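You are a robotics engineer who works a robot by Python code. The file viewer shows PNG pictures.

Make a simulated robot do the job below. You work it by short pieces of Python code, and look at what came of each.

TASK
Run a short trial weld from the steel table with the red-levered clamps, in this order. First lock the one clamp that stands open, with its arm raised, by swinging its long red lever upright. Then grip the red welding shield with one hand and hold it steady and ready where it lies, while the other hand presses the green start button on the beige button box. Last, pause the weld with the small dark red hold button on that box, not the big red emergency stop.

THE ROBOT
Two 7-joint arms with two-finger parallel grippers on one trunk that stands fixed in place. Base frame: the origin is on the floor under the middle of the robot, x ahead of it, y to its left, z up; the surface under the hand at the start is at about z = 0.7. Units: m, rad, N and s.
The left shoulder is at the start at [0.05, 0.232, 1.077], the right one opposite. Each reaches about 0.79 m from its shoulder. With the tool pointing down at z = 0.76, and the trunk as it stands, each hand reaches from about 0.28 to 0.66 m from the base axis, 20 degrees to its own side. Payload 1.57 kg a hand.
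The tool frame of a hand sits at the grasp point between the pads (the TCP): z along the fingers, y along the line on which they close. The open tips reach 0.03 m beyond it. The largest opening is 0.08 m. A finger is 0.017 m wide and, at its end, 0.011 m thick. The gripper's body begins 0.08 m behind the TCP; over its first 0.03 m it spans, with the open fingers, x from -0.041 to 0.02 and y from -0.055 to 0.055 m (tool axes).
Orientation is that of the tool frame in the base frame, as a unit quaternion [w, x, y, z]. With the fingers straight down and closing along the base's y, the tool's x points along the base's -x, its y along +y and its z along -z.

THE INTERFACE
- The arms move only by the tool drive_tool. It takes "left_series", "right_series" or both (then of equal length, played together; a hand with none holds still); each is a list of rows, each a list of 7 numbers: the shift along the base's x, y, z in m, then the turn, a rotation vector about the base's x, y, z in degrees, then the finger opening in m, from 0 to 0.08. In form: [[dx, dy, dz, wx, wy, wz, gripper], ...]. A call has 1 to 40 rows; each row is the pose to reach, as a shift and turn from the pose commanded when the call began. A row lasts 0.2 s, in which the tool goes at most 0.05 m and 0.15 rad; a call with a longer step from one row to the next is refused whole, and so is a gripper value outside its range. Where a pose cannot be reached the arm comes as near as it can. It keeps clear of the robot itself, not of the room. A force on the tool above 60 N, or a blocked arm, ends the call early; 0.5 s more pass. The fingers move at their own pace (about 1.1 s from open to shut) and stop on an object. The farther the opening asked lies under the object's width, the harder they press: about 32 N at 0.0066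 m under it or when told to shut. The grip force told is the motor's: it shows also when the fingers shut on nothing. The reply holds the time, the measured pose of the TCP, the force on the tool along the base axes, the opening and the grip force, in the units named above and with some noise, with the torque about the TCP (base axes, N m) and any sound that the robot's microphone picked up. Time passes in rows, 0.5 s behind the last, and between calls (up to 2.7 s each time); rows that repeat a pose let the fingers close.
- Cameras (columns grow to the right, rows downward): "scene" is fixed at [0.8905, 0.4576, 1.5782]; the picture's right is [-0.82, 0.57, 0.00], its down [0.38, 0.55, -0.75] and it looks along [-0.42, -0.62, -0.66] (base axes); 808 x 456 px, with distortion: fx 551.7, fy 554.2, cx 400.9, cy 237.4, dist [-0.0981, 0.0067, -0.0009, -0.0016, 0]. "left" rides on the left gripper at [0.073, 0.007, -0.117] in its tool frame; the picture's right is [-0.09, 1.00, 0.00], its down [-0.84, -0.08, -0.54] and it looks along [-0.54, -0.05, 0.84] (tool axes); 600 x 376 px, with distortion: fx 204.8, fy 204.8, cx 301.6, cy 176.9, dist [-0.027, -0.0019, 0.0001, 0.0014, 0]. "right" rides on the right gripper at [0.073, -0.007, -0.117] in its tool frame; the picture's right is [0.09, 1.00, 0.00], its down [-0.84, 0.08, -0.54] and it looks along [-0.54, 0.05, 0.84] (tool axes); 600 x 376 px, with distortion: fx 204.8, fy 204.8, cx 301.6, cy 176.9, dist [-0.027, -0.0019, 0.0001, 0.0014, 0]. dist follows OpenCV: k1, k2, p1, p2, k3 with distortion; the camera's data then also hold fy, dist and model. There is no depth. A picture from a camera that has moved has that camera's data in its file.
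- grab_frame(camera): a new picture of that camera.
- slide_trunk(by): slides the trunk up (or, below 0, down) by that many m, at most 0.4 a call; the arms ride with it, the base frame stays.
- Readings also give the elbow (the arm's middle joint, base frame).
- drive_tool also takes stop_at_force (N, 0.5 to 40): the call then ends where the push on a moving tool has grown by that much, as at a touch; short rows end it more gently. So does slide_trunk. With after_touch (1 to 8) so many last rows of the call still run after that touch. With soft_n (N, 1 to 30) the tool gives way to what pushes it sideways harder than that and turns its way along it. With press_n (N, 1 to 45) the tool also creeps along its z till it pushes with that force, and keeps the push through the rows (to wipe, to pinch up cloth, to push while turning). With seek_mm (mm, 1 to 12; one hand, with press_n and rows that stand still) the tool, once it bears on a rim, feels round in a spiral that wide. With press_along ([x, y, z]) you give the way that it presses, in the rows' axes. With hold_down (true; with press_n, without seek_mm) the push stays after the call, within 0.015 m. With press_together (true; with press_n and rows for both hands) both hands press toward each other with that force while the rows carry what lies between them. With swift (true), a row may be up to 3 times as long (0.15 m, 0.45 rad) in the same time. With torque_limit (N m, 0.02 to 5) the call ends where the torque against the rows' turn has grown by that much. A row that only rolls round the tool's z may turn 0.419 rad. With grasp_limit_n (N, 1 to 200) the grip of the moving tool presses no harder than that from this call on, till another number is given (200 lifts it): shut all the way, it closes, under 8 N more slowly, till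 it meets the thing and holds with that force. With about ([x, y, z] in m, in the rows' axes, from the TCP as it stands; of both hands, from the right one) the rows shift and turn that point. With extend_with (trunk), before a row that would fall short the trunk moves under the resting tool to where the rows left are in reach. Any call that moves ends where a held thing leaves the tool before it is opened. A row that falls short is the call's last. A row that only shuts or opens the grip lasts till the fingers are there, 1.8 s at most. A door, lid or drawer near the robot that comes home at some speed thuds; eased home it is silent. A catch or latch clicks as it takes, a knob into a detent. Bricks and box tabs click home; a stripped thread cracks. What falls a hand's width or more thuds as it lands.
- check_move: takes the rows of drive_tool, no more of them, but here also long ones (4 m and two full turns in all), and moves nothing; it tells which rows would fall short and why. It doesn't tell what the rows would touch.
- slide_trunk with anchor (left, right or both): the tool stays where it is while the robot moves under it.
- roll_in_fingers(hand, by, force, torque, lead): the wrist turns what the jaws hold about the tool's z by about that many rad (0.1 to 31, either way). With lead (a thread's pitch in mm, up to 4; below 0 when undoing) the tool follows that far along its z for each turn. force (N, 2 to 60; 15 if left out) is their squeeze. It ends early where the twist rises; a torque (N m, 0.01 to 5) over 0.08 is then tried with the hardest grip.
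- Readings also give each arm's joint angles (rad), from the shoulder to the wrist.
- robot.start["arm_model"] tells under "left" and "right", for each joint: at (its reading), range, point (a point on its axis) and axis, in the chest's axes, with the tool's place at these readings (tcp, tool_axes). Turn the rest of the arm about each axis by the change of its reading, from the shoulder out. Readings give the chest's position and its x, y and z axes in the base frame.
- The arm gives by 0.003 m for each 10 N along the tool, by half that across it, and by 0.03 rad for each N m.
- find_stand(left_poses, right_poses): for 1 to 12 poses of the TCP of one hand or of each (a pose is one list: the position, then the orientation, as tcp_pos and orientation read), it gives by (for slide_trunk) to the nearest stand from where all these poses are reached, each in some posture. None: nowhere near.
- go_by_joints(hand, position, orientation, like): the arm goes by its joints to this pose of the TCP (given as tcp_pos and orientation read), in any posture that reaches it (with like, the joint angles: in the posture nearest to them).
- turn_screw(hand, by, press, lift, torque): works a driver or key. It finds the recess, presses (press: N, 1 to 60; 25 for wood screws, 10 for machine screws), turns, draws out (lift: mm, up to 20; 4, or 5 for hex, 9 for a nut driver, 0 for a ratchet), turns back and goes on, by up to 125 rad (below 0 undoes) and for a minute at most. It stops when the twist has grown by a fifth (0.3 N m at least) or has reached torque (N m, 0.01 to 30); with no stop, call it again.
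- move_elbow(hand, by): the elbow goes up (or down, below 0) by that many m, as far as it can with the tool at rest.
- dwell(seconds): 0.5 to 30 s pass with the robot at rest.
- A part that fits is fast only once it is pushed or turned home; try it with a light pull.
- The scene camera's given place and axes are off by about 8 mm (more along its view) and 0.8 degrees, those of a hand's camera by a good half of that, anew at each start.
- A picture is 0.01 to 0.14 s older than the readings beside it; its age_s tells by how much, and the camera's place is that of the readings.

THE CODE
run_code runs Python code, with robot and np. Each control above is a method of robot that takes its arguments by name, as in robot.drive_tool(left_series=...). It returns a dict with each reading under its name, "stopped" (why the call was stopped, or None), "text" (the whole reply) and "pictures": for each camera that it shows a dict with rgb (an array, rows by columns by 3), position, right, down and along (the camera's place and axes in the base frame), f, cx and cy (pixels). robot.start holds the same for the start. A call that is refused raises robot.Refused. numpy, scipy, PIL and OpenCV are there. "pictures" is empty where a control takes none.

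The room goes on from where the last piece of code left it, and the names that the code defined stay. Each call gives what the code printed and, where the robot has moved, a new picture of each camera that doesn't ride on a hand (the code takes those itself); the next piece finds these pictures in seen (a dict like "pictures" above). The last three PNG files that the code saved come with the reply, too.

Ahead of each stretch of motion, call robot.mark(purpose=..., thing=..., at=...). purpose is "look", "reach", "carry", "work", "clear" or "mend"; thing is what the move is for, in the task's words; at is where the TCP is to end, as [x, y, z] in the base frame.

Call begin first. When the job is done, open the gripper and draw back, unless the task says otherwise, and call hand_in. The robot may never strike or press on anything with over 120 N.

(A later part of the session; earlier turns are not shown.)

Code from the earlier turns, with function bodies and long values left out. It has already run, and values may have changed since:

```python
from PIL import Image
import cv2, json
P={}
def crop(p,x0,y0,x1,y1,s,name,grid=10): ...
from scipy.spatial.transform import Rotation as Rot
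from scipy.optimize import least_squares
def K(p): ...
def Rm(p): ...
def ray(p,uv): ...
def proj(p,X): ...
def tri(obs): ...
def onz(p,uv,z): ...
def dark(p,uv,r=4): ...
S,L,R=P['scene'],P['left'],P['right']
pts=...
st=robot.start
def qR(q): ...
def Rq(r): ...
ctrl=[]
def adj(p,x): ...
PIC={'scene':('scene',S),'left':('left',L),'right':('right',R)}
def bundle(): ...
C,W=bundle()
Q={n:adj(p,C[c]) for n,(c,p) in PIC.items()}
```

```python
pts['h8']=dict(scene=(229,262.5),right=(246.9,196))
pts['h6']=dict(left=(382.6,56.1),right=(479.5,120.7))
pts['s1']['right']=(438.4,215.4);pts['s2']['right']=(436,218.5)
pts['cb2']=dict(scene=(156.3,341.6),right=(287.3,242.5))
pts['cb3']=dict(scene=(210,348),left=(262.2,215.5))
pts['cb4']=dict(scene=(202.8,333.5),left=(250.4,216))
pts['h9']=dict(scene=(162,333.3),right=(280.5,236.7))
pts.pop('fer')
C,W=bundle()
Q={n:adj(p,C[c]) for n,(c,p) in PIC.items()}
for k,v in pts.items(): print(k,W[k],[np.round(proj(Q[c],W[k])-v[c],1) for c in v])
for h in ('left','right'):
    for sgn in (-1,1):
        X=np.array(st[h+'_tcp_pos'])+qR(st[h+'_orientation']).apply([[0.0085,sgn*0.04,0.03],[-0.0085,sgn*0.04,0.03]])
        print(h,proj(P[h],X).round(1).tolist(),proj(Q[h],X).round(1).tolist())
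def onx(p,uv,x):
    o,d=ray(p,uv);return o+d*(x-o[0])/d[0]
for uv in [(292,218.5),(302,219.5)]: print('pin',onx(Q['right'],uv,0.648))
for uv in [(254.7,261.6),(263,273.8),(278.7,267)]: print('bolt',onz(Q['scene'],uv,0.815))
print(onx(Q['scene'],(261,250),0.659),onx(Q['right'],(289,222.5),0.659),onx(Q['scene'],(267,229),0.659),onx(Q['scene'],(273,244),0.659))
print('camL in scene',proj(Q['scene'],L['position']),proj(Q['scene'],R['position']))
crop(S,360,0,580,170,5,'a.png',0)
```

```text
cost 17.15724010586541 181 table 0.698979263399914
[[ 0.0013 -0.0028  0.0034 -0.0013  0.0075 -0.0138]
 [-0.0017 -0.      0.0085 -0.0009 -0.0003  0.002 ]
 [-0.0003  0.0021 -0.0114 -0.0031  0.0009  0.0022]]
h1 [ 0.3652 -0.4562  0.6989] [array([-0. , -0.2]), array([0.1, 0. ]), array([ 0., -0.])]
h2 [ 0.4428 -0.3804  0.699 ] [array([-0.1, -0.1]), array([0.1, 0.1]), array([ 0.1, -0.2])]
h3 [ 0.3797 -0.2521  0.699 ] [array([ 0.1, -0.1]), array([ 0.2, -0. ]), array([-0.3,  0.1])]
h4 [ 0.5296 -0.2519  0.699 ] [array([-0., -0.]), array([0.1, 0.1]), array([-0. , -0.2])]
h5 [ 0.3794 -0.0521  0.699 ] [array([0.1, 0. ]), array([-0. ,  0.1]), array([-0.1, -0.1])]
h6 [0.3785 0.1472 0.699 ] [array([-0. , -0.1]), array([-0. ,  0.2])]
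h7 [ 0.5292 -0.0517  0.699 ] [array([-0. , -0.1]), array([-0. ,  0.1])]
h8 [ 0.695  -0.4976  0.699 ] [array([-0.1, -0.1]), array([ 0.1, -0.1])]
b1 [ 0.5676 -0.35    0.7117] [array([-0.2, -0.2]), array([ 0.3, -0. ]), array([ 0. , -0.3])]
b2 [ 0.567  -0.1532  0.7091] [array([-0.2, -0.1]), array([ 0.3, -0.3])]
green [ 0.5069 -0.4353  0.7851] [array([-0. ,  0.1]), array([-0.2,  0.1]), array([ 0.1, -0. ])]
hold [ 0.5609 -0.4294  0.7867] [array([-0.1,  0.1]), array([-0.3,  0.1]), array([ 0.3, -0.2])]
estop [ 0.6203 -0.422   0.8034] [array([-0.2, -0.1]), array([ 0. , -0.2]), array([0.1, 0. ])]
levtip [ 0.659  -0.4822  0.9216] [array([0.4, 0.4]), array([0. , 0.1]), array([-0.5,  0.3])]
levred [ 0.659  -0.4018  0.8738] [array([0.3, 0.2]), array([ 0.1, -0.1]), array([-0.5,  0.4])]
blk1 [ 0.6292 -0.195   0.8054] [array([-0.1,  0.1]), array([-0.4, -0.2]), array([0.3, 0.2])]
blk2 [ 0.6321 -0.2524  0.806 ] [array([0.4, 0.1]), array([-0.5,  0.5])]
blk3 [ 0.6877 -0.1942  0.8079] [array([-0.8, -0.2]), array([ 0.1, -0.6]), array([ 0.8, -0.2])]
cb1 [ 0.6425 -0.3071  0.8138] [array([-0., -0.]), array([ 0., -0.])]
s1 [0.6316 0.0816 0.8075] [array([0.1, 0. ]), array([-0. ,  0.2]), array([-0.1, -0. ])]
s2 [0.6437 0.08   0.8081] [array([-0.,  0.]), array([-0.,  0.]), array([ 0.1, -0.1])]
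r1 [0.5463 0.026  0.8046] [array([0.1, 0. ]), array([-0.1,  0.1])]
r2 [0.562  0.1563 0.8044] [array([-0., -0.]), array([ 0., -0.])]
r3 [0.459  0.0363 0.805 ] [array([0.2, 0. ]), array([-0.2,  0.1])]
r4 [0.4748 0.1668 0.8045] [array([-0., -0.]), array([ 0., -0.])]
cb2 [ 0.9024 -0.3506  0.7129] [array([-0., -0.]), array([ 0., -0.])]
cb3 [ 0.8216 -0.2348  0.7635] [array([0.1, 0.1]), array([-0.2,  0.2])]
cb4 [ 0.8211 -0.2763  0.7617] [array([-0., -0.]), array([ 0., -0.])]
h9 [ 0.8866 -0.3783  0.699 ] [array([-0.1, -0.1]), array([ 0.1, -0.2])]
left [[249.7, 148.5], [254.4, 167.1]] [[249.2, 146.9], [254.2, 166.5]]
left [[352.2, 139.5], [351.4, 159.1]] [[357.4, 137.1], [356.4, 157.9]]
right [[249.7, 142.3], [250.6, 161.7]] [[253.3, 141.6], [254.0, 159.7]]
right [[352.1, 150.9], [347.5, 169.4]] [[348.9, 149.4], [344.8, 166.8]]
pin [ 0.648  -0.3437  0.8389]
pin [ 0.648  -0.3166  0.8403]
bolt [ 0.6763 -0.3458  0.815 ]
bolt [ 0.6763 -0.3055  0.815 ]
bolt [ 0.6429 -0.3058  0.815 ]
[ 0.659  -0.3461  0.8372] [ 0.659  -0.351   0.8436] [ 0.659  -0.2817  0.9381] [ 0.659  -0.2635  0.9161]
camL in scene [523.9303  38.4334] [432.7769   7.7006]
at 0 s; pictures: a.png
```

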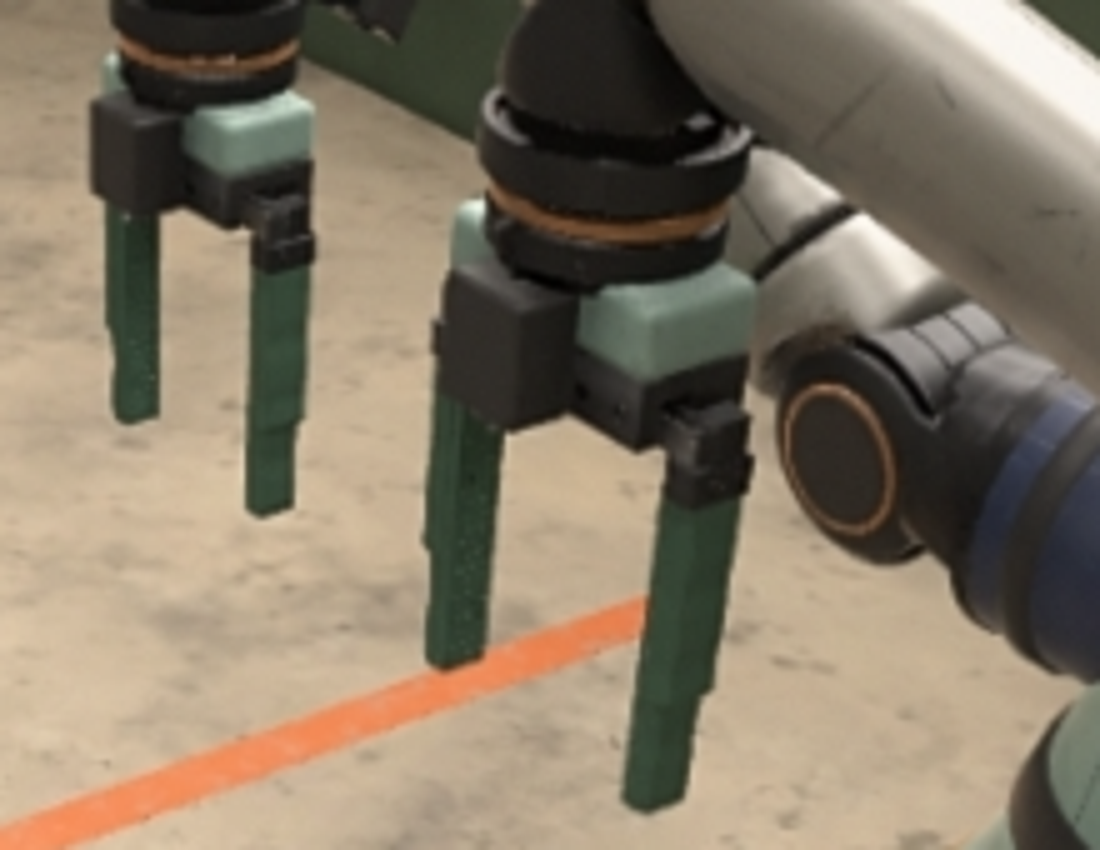

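```python
ax=np.array([0.9927,-0.1207,0]);nrm=np.array([0.1207,0.9927,0])
def onpl(p,uv,X0,n):
    o,d=ray(p,uv);return o+d*((X0-o)@n)/(d@n)
for uv in [(353.3,185.3),(349.3,208.5),(355.3,175)]: print('L',onpl(Q['left'],uv,W['s2'],nrm))
for uv in [(353,443.5),(370,436),(325,455)]: print('S',onpl(Q['scene'],uv,W['s2'],nrm))
print('R',onpl(Q['right'],(420,226),W['s2'],nrm))
print('width',onz(Q['left'],(346,200),0.785),onz(Q['left'],(355.3,200),0.785))
for uv in [(360,251),(378,250.5)]: print([onx(Q['left'],uv,x) for x in (0.88,0.9)])
print(onz(Q['left'],(350,213),0.71),onz(Q['left'],(364,212),0.71))
R0=Rot.from_matrix(np.diag([-1.,1,-1]))
def ori(tilt,yaw=0,roll=0): return Rot.from_euler('z',yaw,degrees=True)*Rot.from_euler('y',-tilt,degrees=True)*R0*Rot.from_euler('z',roll,degrees=True)
PIV=np.array([0.659,-0.345,0.839])
def levpose(a,tilt=90,r=0.125):
    Rx=Rot.from_euler('x',a,degrees=True)
    return PIV+Rx.apply([0,0,r]),Rx*ori(tilt)
def pl(p,r): return [float(v) for v in list(p)+Rq(r)]
print(levpose(59.2)[0])
for tilt in (20,25,30,35,40,45):
  for x in (0.72,0.74):
    try: r=robot.find_stand(left_poses=[pl([x,0.07,0.79],ori(tilt,-7))]);print(tilt,x,r['text'])
    except Exception as e: print(e)
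for tilt in (90,75,60):
    print(tilt,robot.find_stand(right_poses=[pl(*levpose(a,tilt)) for a in (59,30,0)])['text'])
```

```text
L [0.7126 0.0716 0.7754]
L [0.7997 0.061  0.782 ]
L [0.676  0.076  0.7749]
S [0.7012 0.073  0.7741]
S [0.6722 0.0765 0.7735]
S [0.7475 0.0673 0.7775]
R [0.7075 0.0722 0.778 ]
width [0.7604 0.0489 0.785 ] [0.7632 0.078  0.785 ]
[array([0.88  , 0.076 , 0.8866]), array([0.9   , 0.0807, 0.8718])]
[array([0.88  , 0.1295, 0.8889]), array([0.9   , 0.1362, 0.8743])]
[0.8885 0.0804 0.71  ] [0.8885 0.1328 0.71  ]
[ 0.659  -0.4524  0.903 ]
20 0.72 by: None
20 0.74 by: None
25 0.72 by: None
25 0.74 by: None
30 0.72 by: None
30 0.74 by: None
35 0.72 by: None
35 0.74 by: None
40 0.72 by: None
40 0.74 by: None
45 0.72 by: -0.1
45 0.74 by: None
90 by: -0.1
75 by: -0.1
60 by: -0.1
at 0 s; pictures: scene
```

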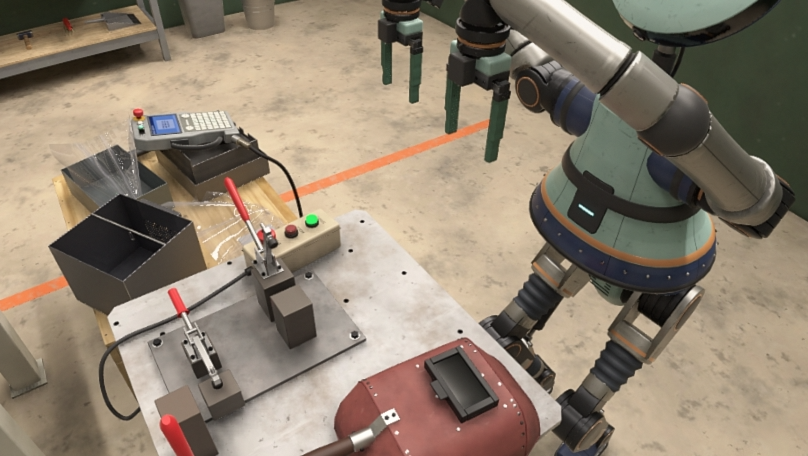

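```python
AM=st['arm_model']
def fk(h,q,cz):
    m=AM[h];T=np.eye(4);J=[]
    for i in range(7):
        a=np.array(m['axis'][i]);a/=np.linalg.norm(a);p=np.array(m['point'][i])
        J.append(T[:3,:3]@p+T[:3,3]+[0,0,cz])
        M=Rot.from_rotvec(a*(q[i]-m['at'][i])).as_matrix();A=np.eye(4);A[:3,:3]=M;A[:3,3]=p-M@p;T=T@A
    return T[:3,:3]@m['tcp']+T[:3,3]+[0,0,cz],Rot.from_matrix(T[:3,:3]@np.array(m['tool_axes']).T),np.array(J)
def ik(h,p,r,cz,q0,w=0.002):
    rg=np.array(AM[h]['range']);q0=np.clip(q0,rg[:,0]+1e-3,rg[:,1]-1e-3)
    def f(q):
        a,b,_=fk(h,q,cz);return np.r_[a-p,0.2*(b*r.inv()).as_rotvec(),w*(q-q0)]
    s=least_squares(f,q0,bounds=(rg[:,0],rg[:,1]));return s.x,np.linalg.norm(s.fun[:6])
for e in (0.035,0.2,0.3,0.4,0.5,0.6,0.77):
    q=np.array(AM['left']['at']);q[3]=e;J=fk('left',q,0)[2];print(e,np.linalg.norm(J[5]-J[1]))
# window frame
for a,b in [((424.5,360),(345,137.8)),((459,345),(348.5,110)),((498.3,399),(400.3,111)),((461,416.5),(392.5,139.3))]:
    print(tri([(Q['scene'],a),(Q['left'],b)]))
def rows(p0,r0,poses):
    return [[float(v) for v in list(np.array(p)-p0)+list((r*r0.inv()).as_rotvec(degrees=True))+[g]] for p,r,g in poses]
pL,rL=np.array(st['left_tcp_pos']),qR(st['left_orientation'])
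pR,rR=np.array(st['right_tcp_pos']),qR(st['right_orientation'])
for tilt,x in ((30,0.705),(35,0.71),(35,0.72),(40,0.72),(40,0.73)):
    r=robot.check_move(left_series=rows(pL,rL,[([x,0.072,0.785+0.12],ori(tilt,-7),0.08)]));print(tilt,x,r['text'])
```

```text
0.035 0.5800515383385149
0.2 0.5805392378817337
0.3 0.5789124716618679
0.4 0.575839115141768
0.5 0.5713268563908529
0.6 0.5653869831713965
0.77 0.552056635665844
(array([0.5368, 0.0342, 0.8217]), [array([0.5, 0.2]), array([-0.3,  0.3])])
(array([0.4704, 0.0414, 0.8219]), [array([-0.1,  0. ]), array([ 0., -0.])])
(array([0.4837, 0.1582, 0.8199]), [array([0.1, 0. ]), array([-0.1,  0.1])])
(array([0.5516, 0.1495, 0.8204]), [array([0.5, 0.1]), array([-0.3,  0.2])])
30 0.705 every row is in reach
35 0.71 every row is in reach
35 0.72 every row is in reach
40 0.72 every row is in reach
40 0.73 every row is in reach
at 0 s; pictures: scene
```

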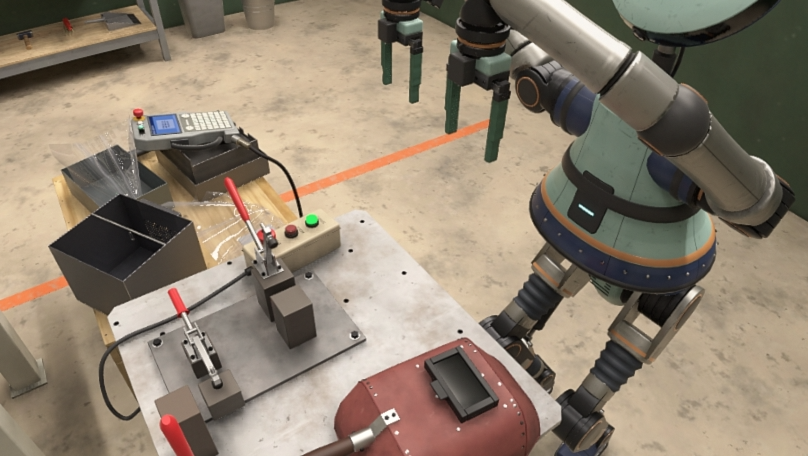

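```python
from scipy.spatial.transform import Slerp
def seg(a,b,n,ease=False):
    s=Slerp([0,1],Rot.concatenate([a[1],b[1]]));out=[]
    for i in range(1,n+1):
        t=i/n
        if ease: t=0.5*t+0.5*(3*t*t-2*t**3)
        out.append((np.array(a[0])*(1-t)+np.array(b[0])*t,s(min(t,1)),a[2]*(1-t)+b[2]*t))
    return out
def sim(h,poses,q,cz,every=4):
    q=np.array(q)
    for i,(p,r,g) in enumerate(poses):
        q,e=ik(h,p,r,cz,q)
        if i%every==every-1 or e>0.002: print(i,p.round(3),q.round(2),round(e,4),fk(h,q,cz)[2][3].round(2))
    return q
dz=np.array([0,0,-0.1])
for tilt in (90,70):
    g,rg=levpose(59.2,tilt);pre=g-rg.apply([0,0,0.075])
    path=seg((pR+dz,rR,.08),(pre,rg,.06),16)+seg((pre,rg,.06),(g,rg,.06),4)+[(*levpose(a,tilt),0.01) for a in np.linspace(52,0,8)]
    print(tilt);sim('right',path,st['right_joint angles'],0.9756)
    print(robot.check_move(right_series=rows(pR+dz,rR,path))['text'])
HG=np.array([0.715,0.0713,0.789]);rH=ori(32,-7);preH=HG+[-0.03,0.004,0.085]
pathL=seg((pL+dz,rL,.08),(preH,rH,.06),16)+seg((preH,rH,.06),(HG,rH,.06),4)
sim('left',pathL,st['left_joint angles'],0.9756)
print(robot.check_move(left_series=rows(pL+dz,rL,pathL))['text'])
```

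```text
90
3 [ 0.394 -0.374  0.986] [-0.02  1.91  0.49  1.85 -1.11  1.48 -2.49] 0.0 [ 0.07 -0.51  1.08]
7 [ 0.458 -0.4    0.958] [ 0.02  1.56  0.44  1.94 -1.48  1.2  -2.32] 0.0 [ 0.07 -0.53  0.98]
11 [ 0.521 -0.426  0.931] [ 0.01  1.29  0.32  1.94 -1.89  0.78 -2.12] 0.0 [ 0.07 -0.52  0.9 ]
15 [ 0.584 -0.452  0.903] [ 0.22  0.83  0.15  1.77 -2.4   0.46 -2.  ] 0.0 [ 0.11 -0.45  0.79]
19 [ 0.659 -0.452  0.903] [ 0.56  0.77 -0.11  1.44 -2.34  0.4  -2.13] 0.0 [ 0.18 -0.44  0.81]
23 [ 0.659 -0.407  0.948] [ 0.66  0.8  -0.23  1.58 -2.62  0.53 -2.29] 0.0 [ 0.19 -0.44  0.82]
27 [ 0.659 -0.345  0.964] [ 0.75  0.76 -0.38  1.69 -2.86  0.66 -2.54] 0.0 [ 0.21 -0.43  0.83]
every row is in reach
70
3 [ 0.396 -0.379  0.989] [-0.09  1.96  0.51  1.75 -1.02  1.53 -2.6 ] 0.0 [ 0.08 -0.5   1.09]
7 [ 0.46  -0.411  0.965] [-0.12  1.74  0.47  1.71 -1.15  1.21 -2.59] 0.0 [ 0.07 -0.52  1.03]
11 [ 0.524 -0.443  0.941] [-0.27  1.64  0.43  1.64 -1.07  0.74 -2.68] 0.0 [ 0.08 -0.53  1.  ]
14 [ 0.572 -0.466  0.922] [-1.15  1.66  1.12  1.53 -0.69  0.37 -3.  ] 0.0026 [ 0.09 -0.52  0.99]
15 [ 0.589 -0.474  0.916] [-1.15  1.69  1.07  1.53 -0.63  0.24 -3.  ] 0.0149 [ 0.1  -0.52  0.99]
16 [ 0.606 -0.469  0.913] [-1.15  1.76  1.04  1.49 -0.59  0.21 -3.  ] 0.018 [ 0.12 -0.52  1.  ]
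17 [ 0.624 -0.463  0.91 ] [-1.15  1.83  1.01  1.44 -0.56  0.18 -3.  ] 0.0214 [ 0.14 -0.51  1.  ]
18 [ 0.641 -0.458  0.906] [-1.15  1.9   0.98  1.4  -0.52  0.16 -3.  ] 0.0252 [ 0.16 -0.51  1.01]
19 [ 0.659 -0.452  0.903] [-1.15  1.97  0.95  1.34 -0.48  0.14 -3.  ] 0.0295 [ 0.17 -0.5   1.02]
20 [ 0.659 -0.444  0.916] [-1.15  1.97  0.97  1.35 -0.6   0.14 -3.  ] 0.0179 [ 0.17 -0.5   1.02]
21 [ 0.659 -0.433  0.928] [-1.15  1.99  1.    1.35 -0.72  0.15 -3.  ] 0.0061 [ 0.18 -0.49  1.02]
23 [ 0.659 -0.407  0.948] [-0.82  2.16  0.54  1.43 -0.78  0.02 -2.93] 0.0001 [ 0.19 -0.47  1.08]
26 [ 0.659 -0.361  0.963] [-0.61  2.57  0.1   1.55 -0.61 -0.19 -3.  ] 0.0075 [ 0.21 -0.39  1.17]
27 [ 0.659 -0.345  0.964] [-0.62  2.57  0.13  1.54 -0.73 -0.16 -3.  ] 0.0238 [ 0.21 -0.39  1.17]
right hand would fall short: row 16, 17, 18, 19, 20, 21, 22, 27, 28 (row 16: joint 1, 7 at its end (1 is at the shoulder); short by 0.02 m and 0.105 rad; another posture of the arm reaches the last pose; with extend_with the robot looks for a place from which the rows are in reach)
3 [ 0.477 -0.023  1.025] [ 2.13 -0.04 -1.54  0.92 -1.23  1.82 -2.16] 0.0 [0.3  0.2  1.13]
7 [0.546 0.01  0.975] [ 2.03  0.06 -1.62  0.99 -1.39  1.62 -2.27] 0.0 [0.32 0.23 1.1 ]
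11 [0.616 0.042 0.924] [ 1.91  0.12 -1.69  0.96 -1.53  1.39 -2.39] 0.0 [0.33 0.25 1.07]
15 [0.685 0.075 0.874] [ 1.78  0.13 -1.74  0.8  -1.63  1.14 -2.54] 0.0 [0.34 0.25 1.03]
19 [0.715 0.071 0.789] [ 1.59 -0.04 -1.74  0.45 -1.63  1.   -2.71] 0.0 [0.34 0.2  0.98]
every row is in reach
at 0 s; pictures: scene
```

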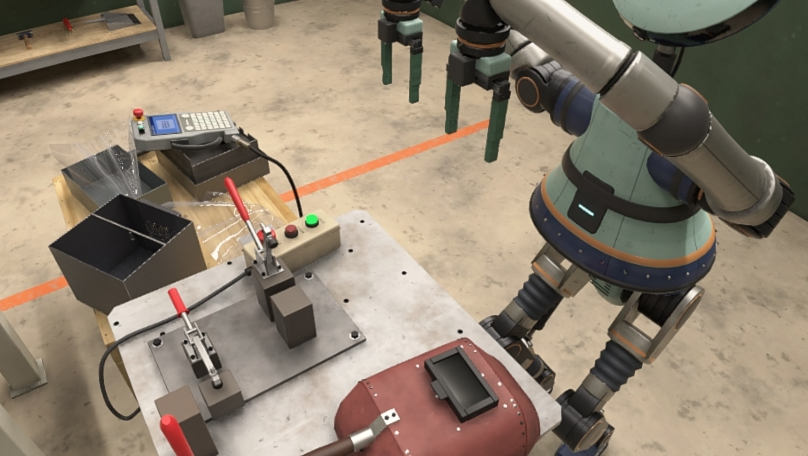

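```python
def levpose(a,tilt=90,yaw=0,r=0.125):
    Rx=Rot.from_euler('x',a,degrees=True)
    return PIV+Rx.apply([0,0,r]),Rx*ori(tilt,yaw)
def simq(h,poses,q,cz):
    q=np.array(q);Qs=[q];E=[];EL=[]
    for p,r,g in poses:
        q,e=ik(h,p,r,cz,q);Qs.append(q);E.append(e);EL.append(fk(h,q,cz)[2][[3,5]])
    return np.array(Qs),max(E),np.array(EL)
rg_=np.array(AM['right']['range'])
for d in (0,-0.1):
 for tilt in (45,60,75,90):
  for yaw in (-45,-30,-15,0):
    g,rg=levpose(59.2,tilt,yaw);pre=g-rg.apply([0,0,0.075])
    path=seg((pR+[0,0,d],rR,.08),(pre,rg,.06),10)+seg((pre,rg,.06),(g,rg,.06),2)+[(*levpose(a,tilt,yaw),0.01) for a in np.linspace(48,-3,5)]
    Qs,e,EL=simq('right',path,st['right_joint angles'],1.0756+d)
    m=np.minimum(Qs-rg_[:,0],rg_[:,1]-Qs)[10:].min()
    print(d,tilt,yaw,'err %.3f margin %.2f travel %.1f minq6 %.2f'%(e,m,np.abs(np.diff(Qs,axis=0)).sum(),np.abs(Qs[:,5]).min()),Qs[12].round(1),Qs[-1].round(1),EL[:,:,2].min(0).round(2))
```

```text
0 45 -45 err 0.021 margin 0.00 travel 12.6 minq6 0.77 [-1.2  2.6  0.   0.7  0.4  0.9 -2.8] [-1.2  2.6  1.   1.3 -2.   1.2 -1.6] [1.15 1.07]
0 45 -30 err 0.024 margin 0.00 travel 11.9 minq6 0.54 [-1.2  2.4  0.4  0.8  0.2  0.8 -3. ] [-1.1  2.6  0.9  1.3 -1.9  1.  -1.7] [1.14 1.06]
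0 45 -15 err 0.050 margin 0.00 travel 10.3 minq6 0.43 [-1.2  2.2  0.7  1.  -0.2  0.6 -3. ] [-0.9  2.6  0.6  1.4 -1.7  0.7 -2. ] [1.12 1.05]
0 45 0 err 0.085 margin 0.00 travel 9.1 minq6 0.48 [-1.2  2.1  0.8  1.2 -0.4  0.5 -3. ] [-0.9  2.5  0.5  1.4 -1.5  0.5 -2.4] [1.1  1.05]
0 60 -45 err 0.022 margin 0.00 travel 11.1 minq6 0.48 [-1.2  2.4  0.5  0.9 -0.4  0.6 -2.4] [-1.2  2.6  0.9  1.5 -2.3  1.2 -1.3] [1.15 1.07]
0 60 -30 err 0.000 margin 0.00 travel 13.5 minq6 0.16 [-1.2  2.3  0.5  1.  -0.1  0.4 -2.9] [-1.1  2.6  0.7  1.5 -2.3  1.  -1.4] [1.13 1.04]
0 60 -15 err 0.071 margin 0.00 travel 9.1 minq6 0.08 [-1.2  2.1  0.7  1.2 -0.2  0.3 -3. ] [-0.8  2.6  0.2  1.5 -0.6 -0.1 -3. ] [1.1  1.03]
0 60 0 err 0.070 margin 0.00 travel 9.3 minq6 0.08 [-1.2  2.   0.8  1.3 -0.4  0.2 -3. ] [-0.8  2.6  0.2  1.5 -0.8 -0.1 -3. ] [1.09 1.02]
0 75 -45 err 0.034 margin 0.00 travel 10.1 minq6 0.42 [-1.1  2.4  0.5  1.2 -1.4  0.4 -1.5] [-1.2  2.6  0.8  1.6 -2.6  1.3 -1.1] [1.16 1.03]
0 75 -30 err 0.002 margin 0.00 travel 10.1 minq6 0.17 [-1.1  2.2  0.6  1.3 -2.   0.2 -1.1] [-1.2  2.6  0.7  1.6 -2.7  1.2 -1.1] [1.14 1.01]
0 75 -15 err 0.025 margin 0.00 travel 12.8 minq6 0.02 [-1.2  2.1  0.7  1.3 -2.9  0.  -0.4] [-1.   2.6  0.4  1.7 -2.9  0.9 -0.9] [1.09 1.  ]
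0 75 0 err 0.003 margin 0.00 travel 9.1 minq6 0.49 [ 0.5  0.7 -0.1  1.2 -1.6  0.5 -3. ] [ 0.6  0.7 -0.3  1.6 -2.8  0.8 -2.8] [0.89 0.93]
0 90 -45 err 0.052 margin 0.00 travel 9.6 minq6 0.60 [-1.1  2.4  0.6  1.3 -2.1  0.6 -0.7] [-1.2  2.6  0.7  1.6 -2.8  1.4 -1. ] [1.16 1.  ]
0 90 -30 err 0.028 margin 0.00 travel 11.4 minq6 0.52 [-1.2  2.3  0.6  1.4 -2.8  0.5 -0.2] [-1.2  2.6  0.6  1.6 -2.9  1.3 -0.9] [1.13 0.99]
0 90 -15 err 0.045 margin 0.00 travel 13.4 minq6 0.40 [-1.2  2.2  0.7  1.4 -2.9  0.4 -0.3] [-1.1  2.6  0.6  1.6 -2.9  1.1 -0.9] [1.08 1.01]
0 90 0 err 0.001 margin 0.00 travel 10.2 minq6 0.12 [ 0.5  0.7 -0.2  1.3 -2.   0.1 -2.5] [ 0.5  0.4 -0.1  1.6 -2.9  0.5 -3. ] [0.85 0.9 ]
-0.1 45 -45 err 0.015 margin 0.00 travel 11.9 minq6 1.08 [-1.2  2.6  0.2  0.4  0.2  1.2 -2.6] [-1.2  2.6  1.3  1.2 -2.   1.4 -1.8] [1.06 1.07]
-0.1 45 -30 err 0.002 margin 0.00 travel 12.3 minq6 0.81 [-1.2  2.5  0.2  0.5  0.4  1.1 -3. ] [-1.   2.6  1.   1.2 -1.8  1.2 -2. ] [1.05 1.04]
-0.1 45 -15 err 0.019 margin 0.00 travel 10.0 minq6 0.68 [-1.2  2.2  0.8  0.8 -0.2  0.9 -3. ] [-0.8  2.6  0.7  1.3 -1.5  0.9 -2.2] [1.03 1.02]
-0.1 45 0 err 0.055 margin 0.00 travel 8.4 minq6 0.74 [-1.2  2.1  1.   1.  -0.4  0.7 -3. ] [-0.9  2.4  0.9  1.3 -1.4  0.8 -2.6] [1.02 1.02]
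-0.1 60 -45 err 0.008 margin 0.00 travel 9.2 minq6 0.78 [-1.   2.4  0.7  0.8 -0.7  0.9 -2.2] [-1.2  2.6  1.2  1.3 -2.3  1.4 -1.6] [1.07 1.06]
-0.1 60 -30 err 0.000 margin 0.00 travel 9.5 minq6 0.47 [-1.   2.2  0.8  1.  -0.6  0.6 -2.5] [-0.9  2.6  0.8  1.5 -2.1  1.1 -1.6] [1.06 1.03]
-0.1 60 -15 err 0.000 margin 0.00 travel 11.4 minq6 0.19 [-1.1  2.1  0.9  1.1 -0.4  0.5 -2.9] [-0.7  2.6  0.5  1.5 -2.   0.7 -1.7] [1.03 1.  ]
-0.1 60 0 err 0.038 margin 0.00 travel 9.7 minq6 0.40 [-1.2  2.   1.   1.2 -0.5  0.4 -3. ] [-0.8  2.3  0.7  1.5 -1.9  0.5 -2.2] [1.   0.99]
-0.1 75 -45 err 0.010 margin 0.00 travel 9.3 minq6 0.60 [-0.9  2.4  0.5  1.1 -1.2  0.6 -1.7] [-1.2  2.6  1.   1.5 -2.5  1.5 -1.4] [1.07 1.01]
-0.1 75 -30 err 0.000 margin 0.00 travel 9.4 minq6 0.33 [-0.9  2.2  0.6  1.3 -1.4  0.3 -1.6] [-0.9  2.6  0.7  1.6 -2.5  1.1 -1.3] [1.08 1.01]
-0.1 75 -15 err 0.000 margin 0.14 travel 9.9 minq6 0.10 [-0.8  2.2  0.3  1.3 -1.7 -0.1 -1.3] [-0.8  2.4  0.6  1.7 -2.6  0.8 -1.3] [1.03 0.98]
-0.1 75 0 err 0.033 margin 0.00 travel 15.9 minq6 0.03 [-1.   2.2  0.4  1.3 -1.7 -0.4 -1.5] [-0.6  2.6  0.1  1.6 -0.8 -0.3 -3. ] [0.98 0.93]
-0.1 90 -45 err 0.019 margin 0.00 travel 9.3 minq6 0.64 [-0.9  2.5  0.5  1.3 -1.8  0.6 -1. ] [-1.2  2.6  0.9  1.5 -2.8  1.5 -1.2] [1.07 0.97]
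-0.1 90 -30 err 0.000 margin 0.00 travel 9.4 minq6 0.54 [-0.9  2.2  0.6  1.5 -2.4  0.5 -0.7] [-1.   2.6  0.7  1.6 -2.8  1.3 -1.1] [1.08 0.96]
-0.1 90 -15 err 0.021 margin 0.00 travel 13.0 minq6 0.43 [-1.2  2.   0.9  1.5 -2.9  0.4 -0.5] [-0.8  2.6  0.5  1.7 -2.9  1.  -0.9] [1.   0.96]
-0.1 90 0 err 0.000 margin 0.00 travel 9.3 minq6 0.41 [ 0.6  0.8 -0.1  1.4 -2.3  0.4 -2.2] [ 0.7  0.7 -0.3  1.7 -2.9  0.7 -2.7] [0.79 0.9 ]
at 0 s; pictures: none, as the robot has not moved
```

```python
cz=0.9756;q0=np.array(st['right_joint angles']);res=[]
for tilt in (55,65,75,90):
  for yaw in (-25,-12,0):
    g,rg=levpose(59.2,tilt,yaw);pre=g-rg.apply([0,0,0.075])
    for seed in ([0.2,0.8,0.1,1.6,-1.8,0.6,-2.3],[0.2,1.2,0.0,1.6,-1.6,0.6,-2.2],[0.7,1.2,-0.5,1.6,-1.6,0.6,-2.2],[0.2,1.5,0.0,1.6,-1.4,0.6,-2.2]):
        q,e0=ik('right',pre,rg,cz,np.array(seed))
        path=seg((pre,rg,.06),(g,rg,.06),2)+[(*levpose(a,tilt,yaw),0.01) for a in np.linspace(48,-3,5)]
        Qs,e,EL=simq('right',path,q,cz)
        m=np.minimum(Qs-rg_[:,0],rg_[:,1]-Qs).min()
        if m>0.15 and e<0.001: print(tilt,yaw,'margin %.2f travel %.1f minq6 %.2f'%(m,np.abs(np.diff(Qs,axis=0)).sum()+np.abs(q-q0).sum(),np.abs(Qs[:,5]).min()),q.round(2),Qs[-1].round(1),EL[:,:,2].min(0).round(2))
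```

```text
55 -25 margin 0.21 travel 9.1 minq6 1.25 [ 1.15  0.97 -0.34  1.11 -1.77  1.37 -2.36] [ 1.4  0.7 -0.9  1.4 -2.7  1.5 -2.3] [0.92 1.03]
55 -25 margin 0.31 travel 9.4 minq6 1.16 [ 1.23  1.06 -0.58  1.11 -1.61  1.26 -2.35] [ 1.5  0.7 -1.1  1.4 -2.6  1.5 -2.2] [0.93 1.03]
55 -25 margin 0.24 travel 9.2 minq6 1.22 [ 1.17  1.   -0.42  1.11 -1.71  1.33 -2.35] [ 1.4  0.7 -1.   1.4 -2.6  1.5 -2.3] [0.92 1.03]
55 -12 margin 0.28 travel 8.4 minq6 1.20 [ 0.93  0.94 -0.08  1.13 -1.68  1.29 -2.63] [ 1.3  0.7 -0.7  1.5 -2.6  1.4 -2.6] [0.89 1.  ]
55 -12 margin 0.29 travel 8.6 minq6 1.14 [ 0.95  1.01 -0.22  1.13 -1.56  1.22 -2.63] [ 1.3  0.7 -0.8  1.5 -2.5  1.4 -2.5] [0.9 1. ]
55 -12 margin 0.29 travel 8.9 minq6 1.05 [ 1.02  1.11 -0.44  1.13 -1.4   1.11 -2.64] [ 1.4  0.8 -1.   1.5 -2.4  1.3 -2.4] [0.91 1.  ]
55 -12 margin 0.29 travel 8.7 minq6 1.10 [ 0.98  1.05 -0.31  1.13 -1.49  1.17 -2.63] [ 1.4  0.7 -0.9  1.5 -2.5  1.4 -2.5] [0.9 1. ]
65 -12 margin 0.15 travel 8.4 minq6 0.98 [ 0.68  1.01 -0.04  1.43 -1.75  1.04 -2.41] [ 1.2  0.7 -0.7  1.6 -2.7  1.3 -2.5] [0.86 0.98]
65 -12 margin 0.19 travel 8.6 minq6 0.91 [ 0.7   1.12 -0.18  1.43 -1.64  0.93 -2.4 ] [ 1.2  0.8 -0.8  1.6 -2.7  1.3 -2.4] [0.88 0.98]
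65 -12 margin 0.25 travel 9.0 minq6 0.79 [ 0.81  1.24 -0.43  1.43 -1.48  0.79 -2.4 ] [ 1.3  0.8 -0.9  1.6 -2.6  1.2 -2.3] [0.9  0.98]
65 -12 margin 0.21 travel 8.8 minq6 0.87 [ 0.73  1.17 -0.26  1.43 -1.58  0.88 -2.39] [ 1.2  0.8 -0.8  1.6 -2.6  1.3 -2.4] [0.88 0.98]
75 0 margin 0.24 travel 7.9 minq6 0.68 [ 0.35  0.95  0.15  1.56 -1.7   0.68 -2.57] [ 0.9  0.8 -0.5  1.7 -2.6  1.  -2.7] [0.82 0.93]
75 0 margin 0.26 travel 8.3 minq6 0.53 [ 0.33  1.1   0.02  1.56 -1.56  0.53 -2.55] [ 1.   0.8 -0.6  1.7 -2.6  1.  -2.6] [0.84 0.93]
75 0 margin 0.27 travel 8.6 minq6 0.40 [ 0.35  1.22 -0.13  1.56 -1.41  0.4  -2.58] [ 1.   0.9 -0.7  1.7 -2.6  0.9 -2.6] [0.86 0.93]
75 0 margin 0.27 travel 8.5 minq6 0.44 [ 0.33  1.18 -0.08  1.56 -1.46  0.44 -2.57] [ 1.   0.9 -0.6  1.7 -2.6  0.9 -2.6] [0.85 0.93]
at 0 s; pictures: none, as the robot has not moved
```

```python
TI,YA=60,-12
g,rg=levpose(59.2,TI,YA);pre=g-rg.apply([0,0,0.07])
qpre,e=ik('right',pre,rg,cz,np.array([0.82,1.1,-0.25,1.3,-1.56,1.03,-2.5]));print(qpre,e,pre)
for t in np.linspace(0,1,9):
    p,r,J=fk('right',q0*(1-t)+qpre*t,cz);print(p,r.apply([0,0,1]),J[3],p+r.apply([0.073,0,-0.117]))
```

```text
[ 0.8477  1.0794 -0.2551  1.2786 -1.5535  1.0432 -2.5226] 2.9376103947153967e-06 [ 0.5997 -0.476   0.9318]
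[ 0.3313 -0.3477  1.0123] [ 0.0013 -0.0001 -1.    ] [ 0.0834 -0.4692  1.1482] [ 0.2582 -0.3475  1.1292]
[ 0.3569 -0.3871  1.0161] [ 0.1858  0.1171 -0.9756] [ 0.0647 -0.4916  1.1155] [ 0.2641 -0.3893  1.1181]
[ 0.3814 -0.4267  1.0143] [ 0.3551  0.2021 -0.9127] [ 0.0544 -0.5088  1.0784] [ 0.2737 -0.4276  1.1003]
[ 0.407  -0.4627  1.0056] [ 0.4992  0.2583 -0.8271] [ 0.0532 -0.5203  1.0392] [ 0.2887 -0.4599  1.0766]
[ 0.4357 -0.4912  0.9909] [ 0.6148  0.292  -0.7326] [ 0.0615 -0.526   1.0005] [ 0.3107 -0.4837  1.0487]
[ 0.4693 -0.5087  0.9725] [ 0.703   0.3107 -0.6397] [ 0.0786 -0.5257  0.9646] [ 0.3401 -0.4967  1.0193]
[ 0.5085 -0.5128  0.9538] [ 0.7678  0.3212 -0.5543] [ 0.1037 -0.5194  0.934 ] [ 0.3768 -0.4971  0.9916]
[ 0.5526 -0.5019  0.9389] [ 0.8142  0.3289 -0.4784] [ 0.135  -0.5072  0.9103] [ 0.4192 -0.4839  0.9688]
[ 0.5997 -0.476   0.9318] [ 0.8471  0.3373 -0.4107] [ 0.1704 -0.4893  0.8952] [ 0.4649 -0.4573  0.9539]
at 0 s; pictures: none, as the robot has not moved
```

```python
def fl(p): return [float(v) for v in p]
robot.mark(purpose='reach',thing='long red lever of the open clamp',at=fl(g))
r=robot.slide_trunk(by=-0.1);print(r['stopped'],r['chest position'])
r=robot.go_by_joints(hand='right',position=fl(pre),orientation=fl(Rq(rg)),like=fl(qpre));print(r['text'])
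def snap(c,name=None,s=2):
    p=robot.grab_frame(camera=c)['pictures'][c]
    if name:
        im=Image.fromarray(p['rgb']);im.resize((im.width*s,im.height*s),Image.LANCZOS).save(name)
    return p
R1=snap('right','a.png');S1=snap('scene')
crop(S1,150,80,450,330,4,'b.png',0)
```

```text
None [-0.0004, 0.0005, 0.9769]
time: 4.8
left_tcp_pos: [0.4076, -0.0554, 1.0738]
left_orientation: [0.0, -0.001, 1.0, 0.0]
left_contact_force: [-0.3, 0.2, 0.0]
left_moment: [0.02, -0.01, 0.0]
left_finger_gap: 0.0803
left_grasp_force: 0.2
left_joint angles: [2.229, -0.171, -1.452, 0.773, -1.079, 2.009, -2.044]
left_elbow: [0.2758, 0.16, 1.1549]
right_tcp_pos: [0.6009, -0.4751, 0.9321]
right_orientation: [0.387, 0.324, 0.776, 0.379]
right_contact_force: [-0.1, 0.6, 0.4]
right_moment: [-0.06, 0.0, 0.02]
right_finger_gap: 0.08
right_grasp_force: 0.1
right_joint angles: [1.169, 1.274, -0.876, 1.276, -1.203, 0.812, -2.583]
right_elbow: [0.1484, -0.5065, 0.9486]
trunk travel left (down, up): [-0.145, 0.297]
chest position: [0.001, -0.0004, 0.9775]
chest axes: [[1.0, 0.0, 0.0], [0.0, 1.0, 0.0], [0.0, 0.0, 1.0]]
at 5 s; pictures: scene, a.png, b.png
```

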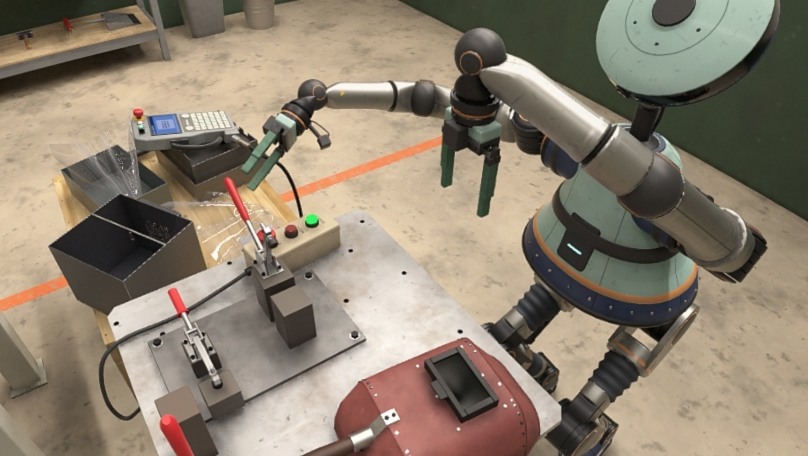

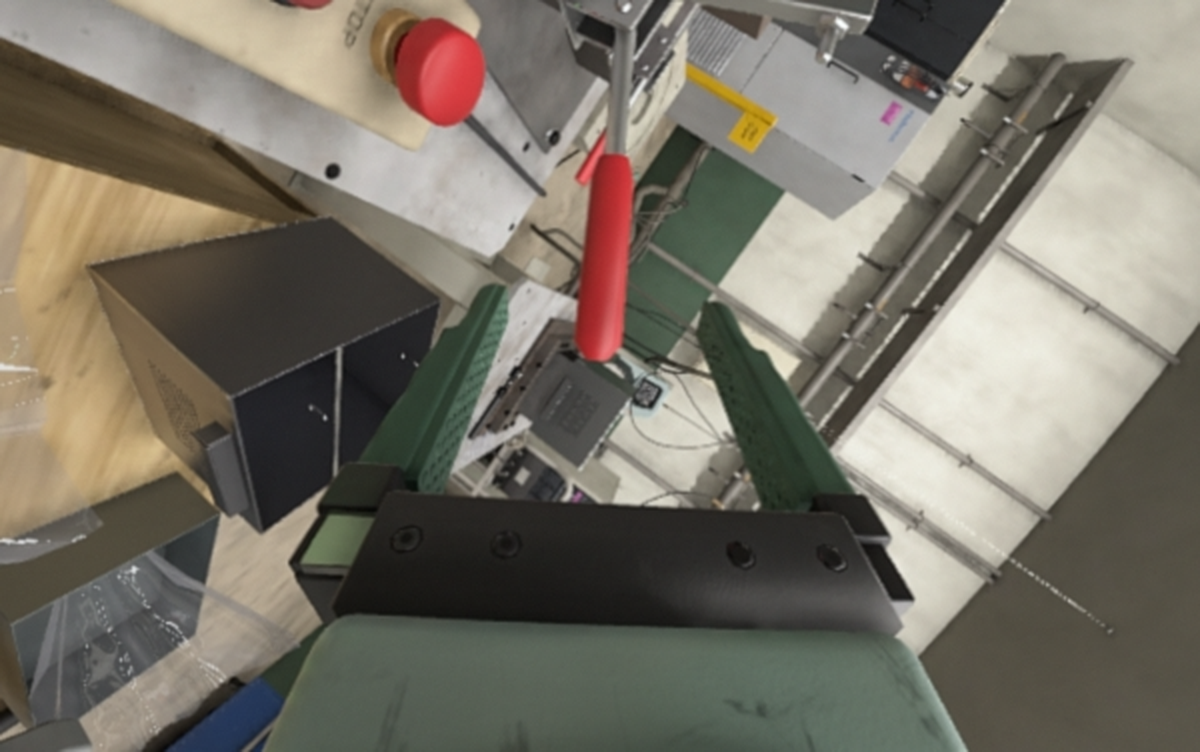

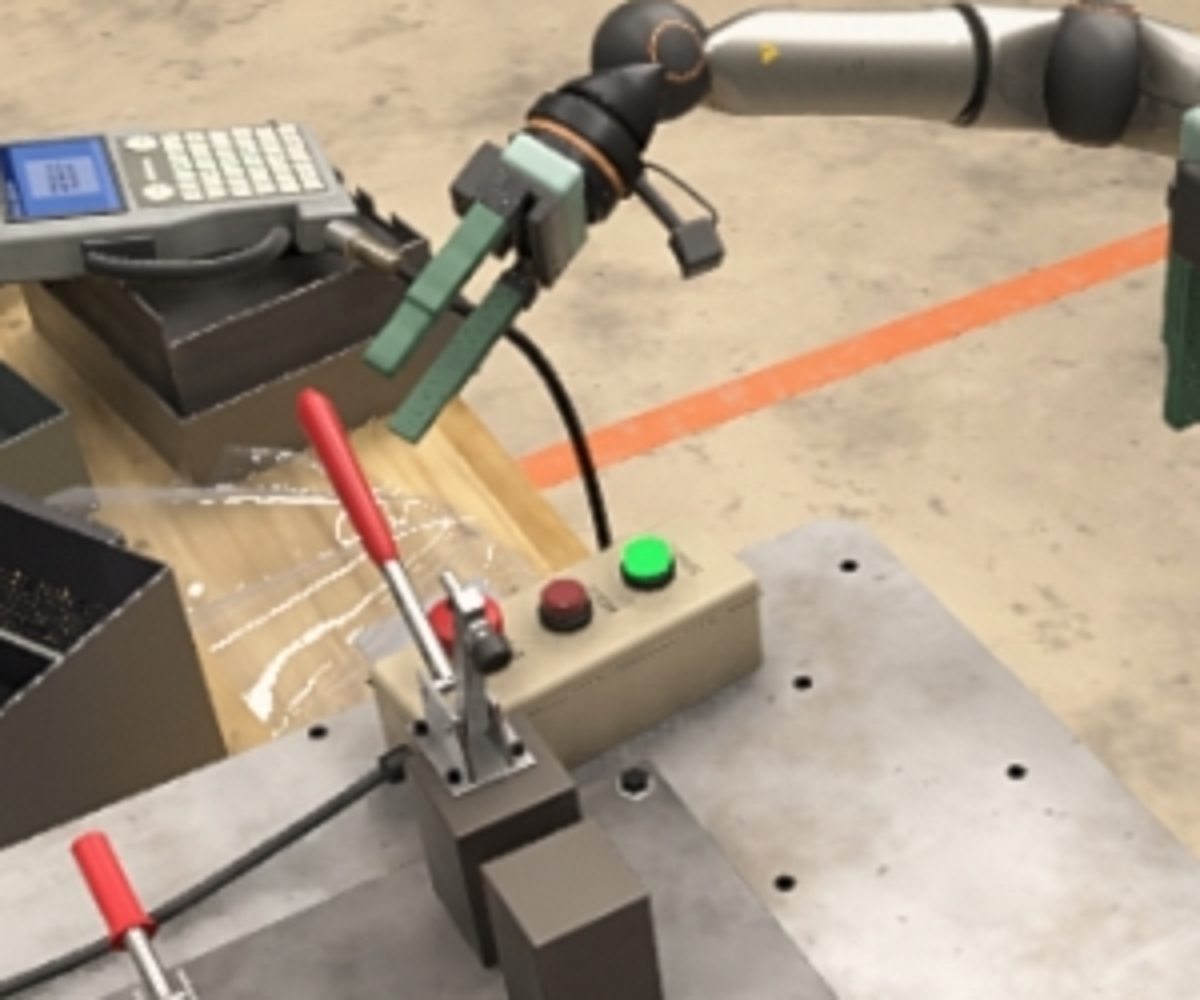

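```python
q1=adj(R1,C['right'])
for k in ('levtip','levred','estop','h8','hold','cb2'): print(k,proj(q1,W[k]))
print('pin',proj(q1,[0.648,-0.345,0.839]),onx(q1,(312,3),0.648),onx(q1,(312,3),0.646))
crop(R1,150,0,350,190,5,'a.png')
CMD={'right':(pre,rg,0.08),'left':(pL+dz,rL,0.08)}
path=seg(CMD['right'],(g,rg,.04),4)+[(*levpose(a,TI,YA),0.01) for a in np.linspace(55,-5,13)]
print(robot.check_move(right_series=rows(pre,rg,path))['text'])
sim('right',path,r['right_joint angles'],cz)
```

```text
levtip [299.5358 170.7599]
levred [306.992   78.7129]
estop [223.9703  38.4925]
h8 [166.3193  85.1499]
hold [149.4878 -20.6098]
cb2 [277.0204  69.3008]
pin [310.2255   4.4352] [ 0.648  -0.343   0.8397] [ 0.646  -0.3442  0.8408]
every row is in reach
3 [ 0.659 -0.452  0.903] [ 1.23  1.05 -0.91  1.06 -1.28  0.79 -2.64] 0.0 [ 0.2  -0.48  0.93]
7 [ 0.659 -0.425  0.935] [ 1.39  1.06 -1.05  1.25 -1.68  0.84 -2.43] 0.0 [ 0.21 -0.48  0.96]
11 [ 0.659 -0.388  0.956] [ 1.5   1.   -1.15  1.41 -2.06  0.98 -2.3 ] 0.0 [ 0.22 -0.47  0.97]
15 [ 0.659 -0.345  0.964] [ 1.57  0.89 -1.26  1.52 -2.36  1.16 -2.26] 0.0 [ 0.25 -0.45  0.98]
at 5 s; pictures: scene, a.png
```

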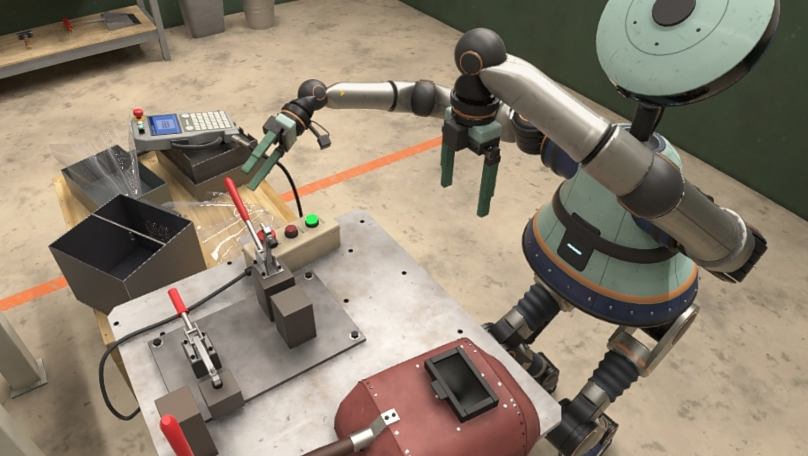

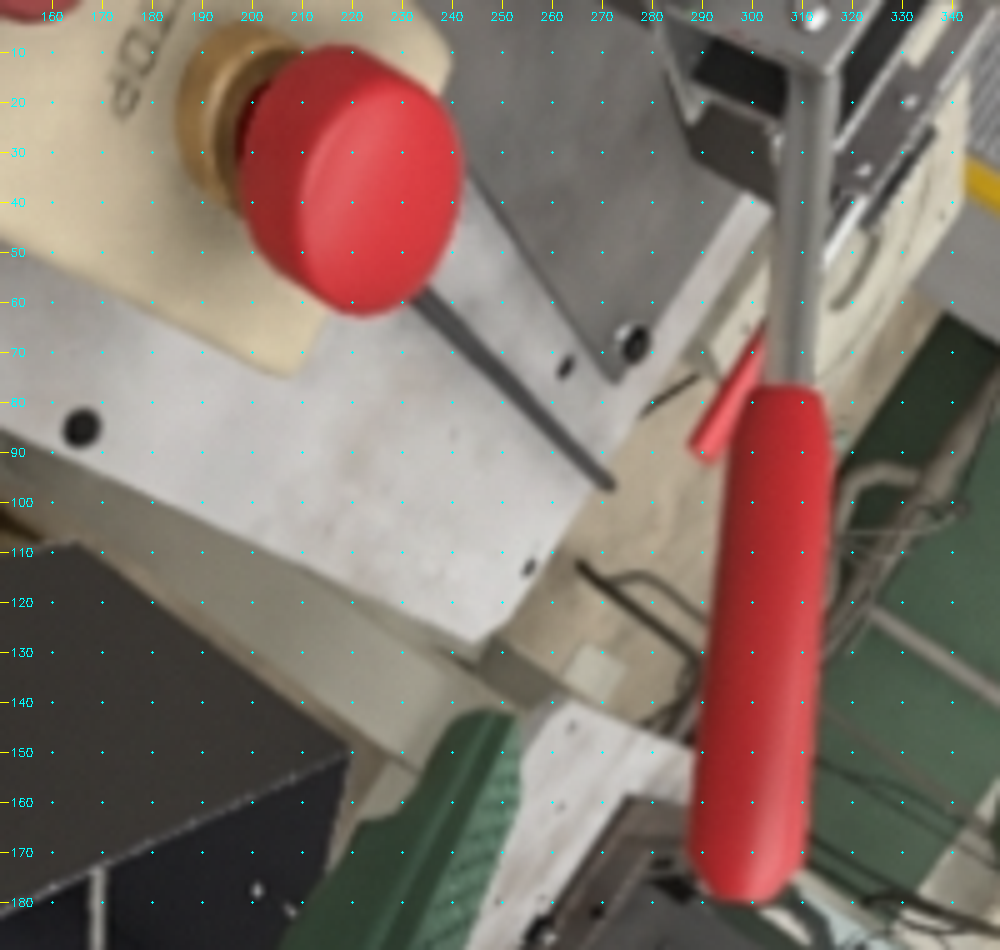

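```python
PIV=np.array([0.659,-0.3437,0.8398]);A0=59.5
def go(left=None,right=None,show=True,**kw):
    a={}
    if left: a['left_series']=rows(*CMD['left'][:2],left)
    if right: a['right_series']=rows(*CMD['right'][:2],right)
    r=robot.drive_tool(**a,**kw)
    for h,s in (('left',left),('right',right)):
        if s: CMD[h]=s[-1] if not r['stopped'] else (np.array(r[h+'_tcp_pos']),qR(r[h+'_orientation']),s[-1][2])
    if show: print(r['text'])
    return r
g,rg=levpose(A0,TI,YA)
robot.mark(purpose='reach',thing='long red lever of the open clamp',at=fl(g))
r=go(right=seg(CMD['right'],(g,rg,.036),6,True)+[(g,rg,0.0)],grasp_limit_n=20)
R2=snap('right','a.png')
```

```text
time: 7.2
left_tcp_pos: [0.4076, -0.0554, 1.0738]
left_orientation: [0.0, -0.001, 1.0, 0.0]
left_contact_force: [0.8, -0.7, -0.1]
left_moment: [0.04, -0.01, -0.02]
left_finger_gap: 0.0803
left_grasp_force: 0.0
left_joint angles: [2.229, -0.171, -1.452, 0.773, -1.079, 2.009, -2.044]
left_elbow: [0.2758, 0.16, 1.1549]
right_tcp_pos: [0.6597, -0.4516, 0.9025]
right_orientation: [0.384, 0.325, 0.774, 0.384]
right_contact_force: [-0.4, 0.4, 0.1]
right_moment: [0.0, -0.01, 0.01]
right_finger_gap: 0.0233
right_grasp_force: 19.0
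right_joint angles: [1.222, 1.044, -0.899, 1.047, -1.283, 0.796, -2.642]
right_elbow: [0.2034, -0.4793, 0.934]
right joints allow a turn about the tool's z of: [5.76, -0.349]
trunk travel left (down, up): [-0.145, 0.297]
chest position: [0.001, -0.0004, 0.9775]
chest axes: [[1.0, 0.0, 0.0], [0.0, 1.0, 0.0], [0.0, 0.0, 1.0]]
at 7 s; pictures: scene, a.png
```

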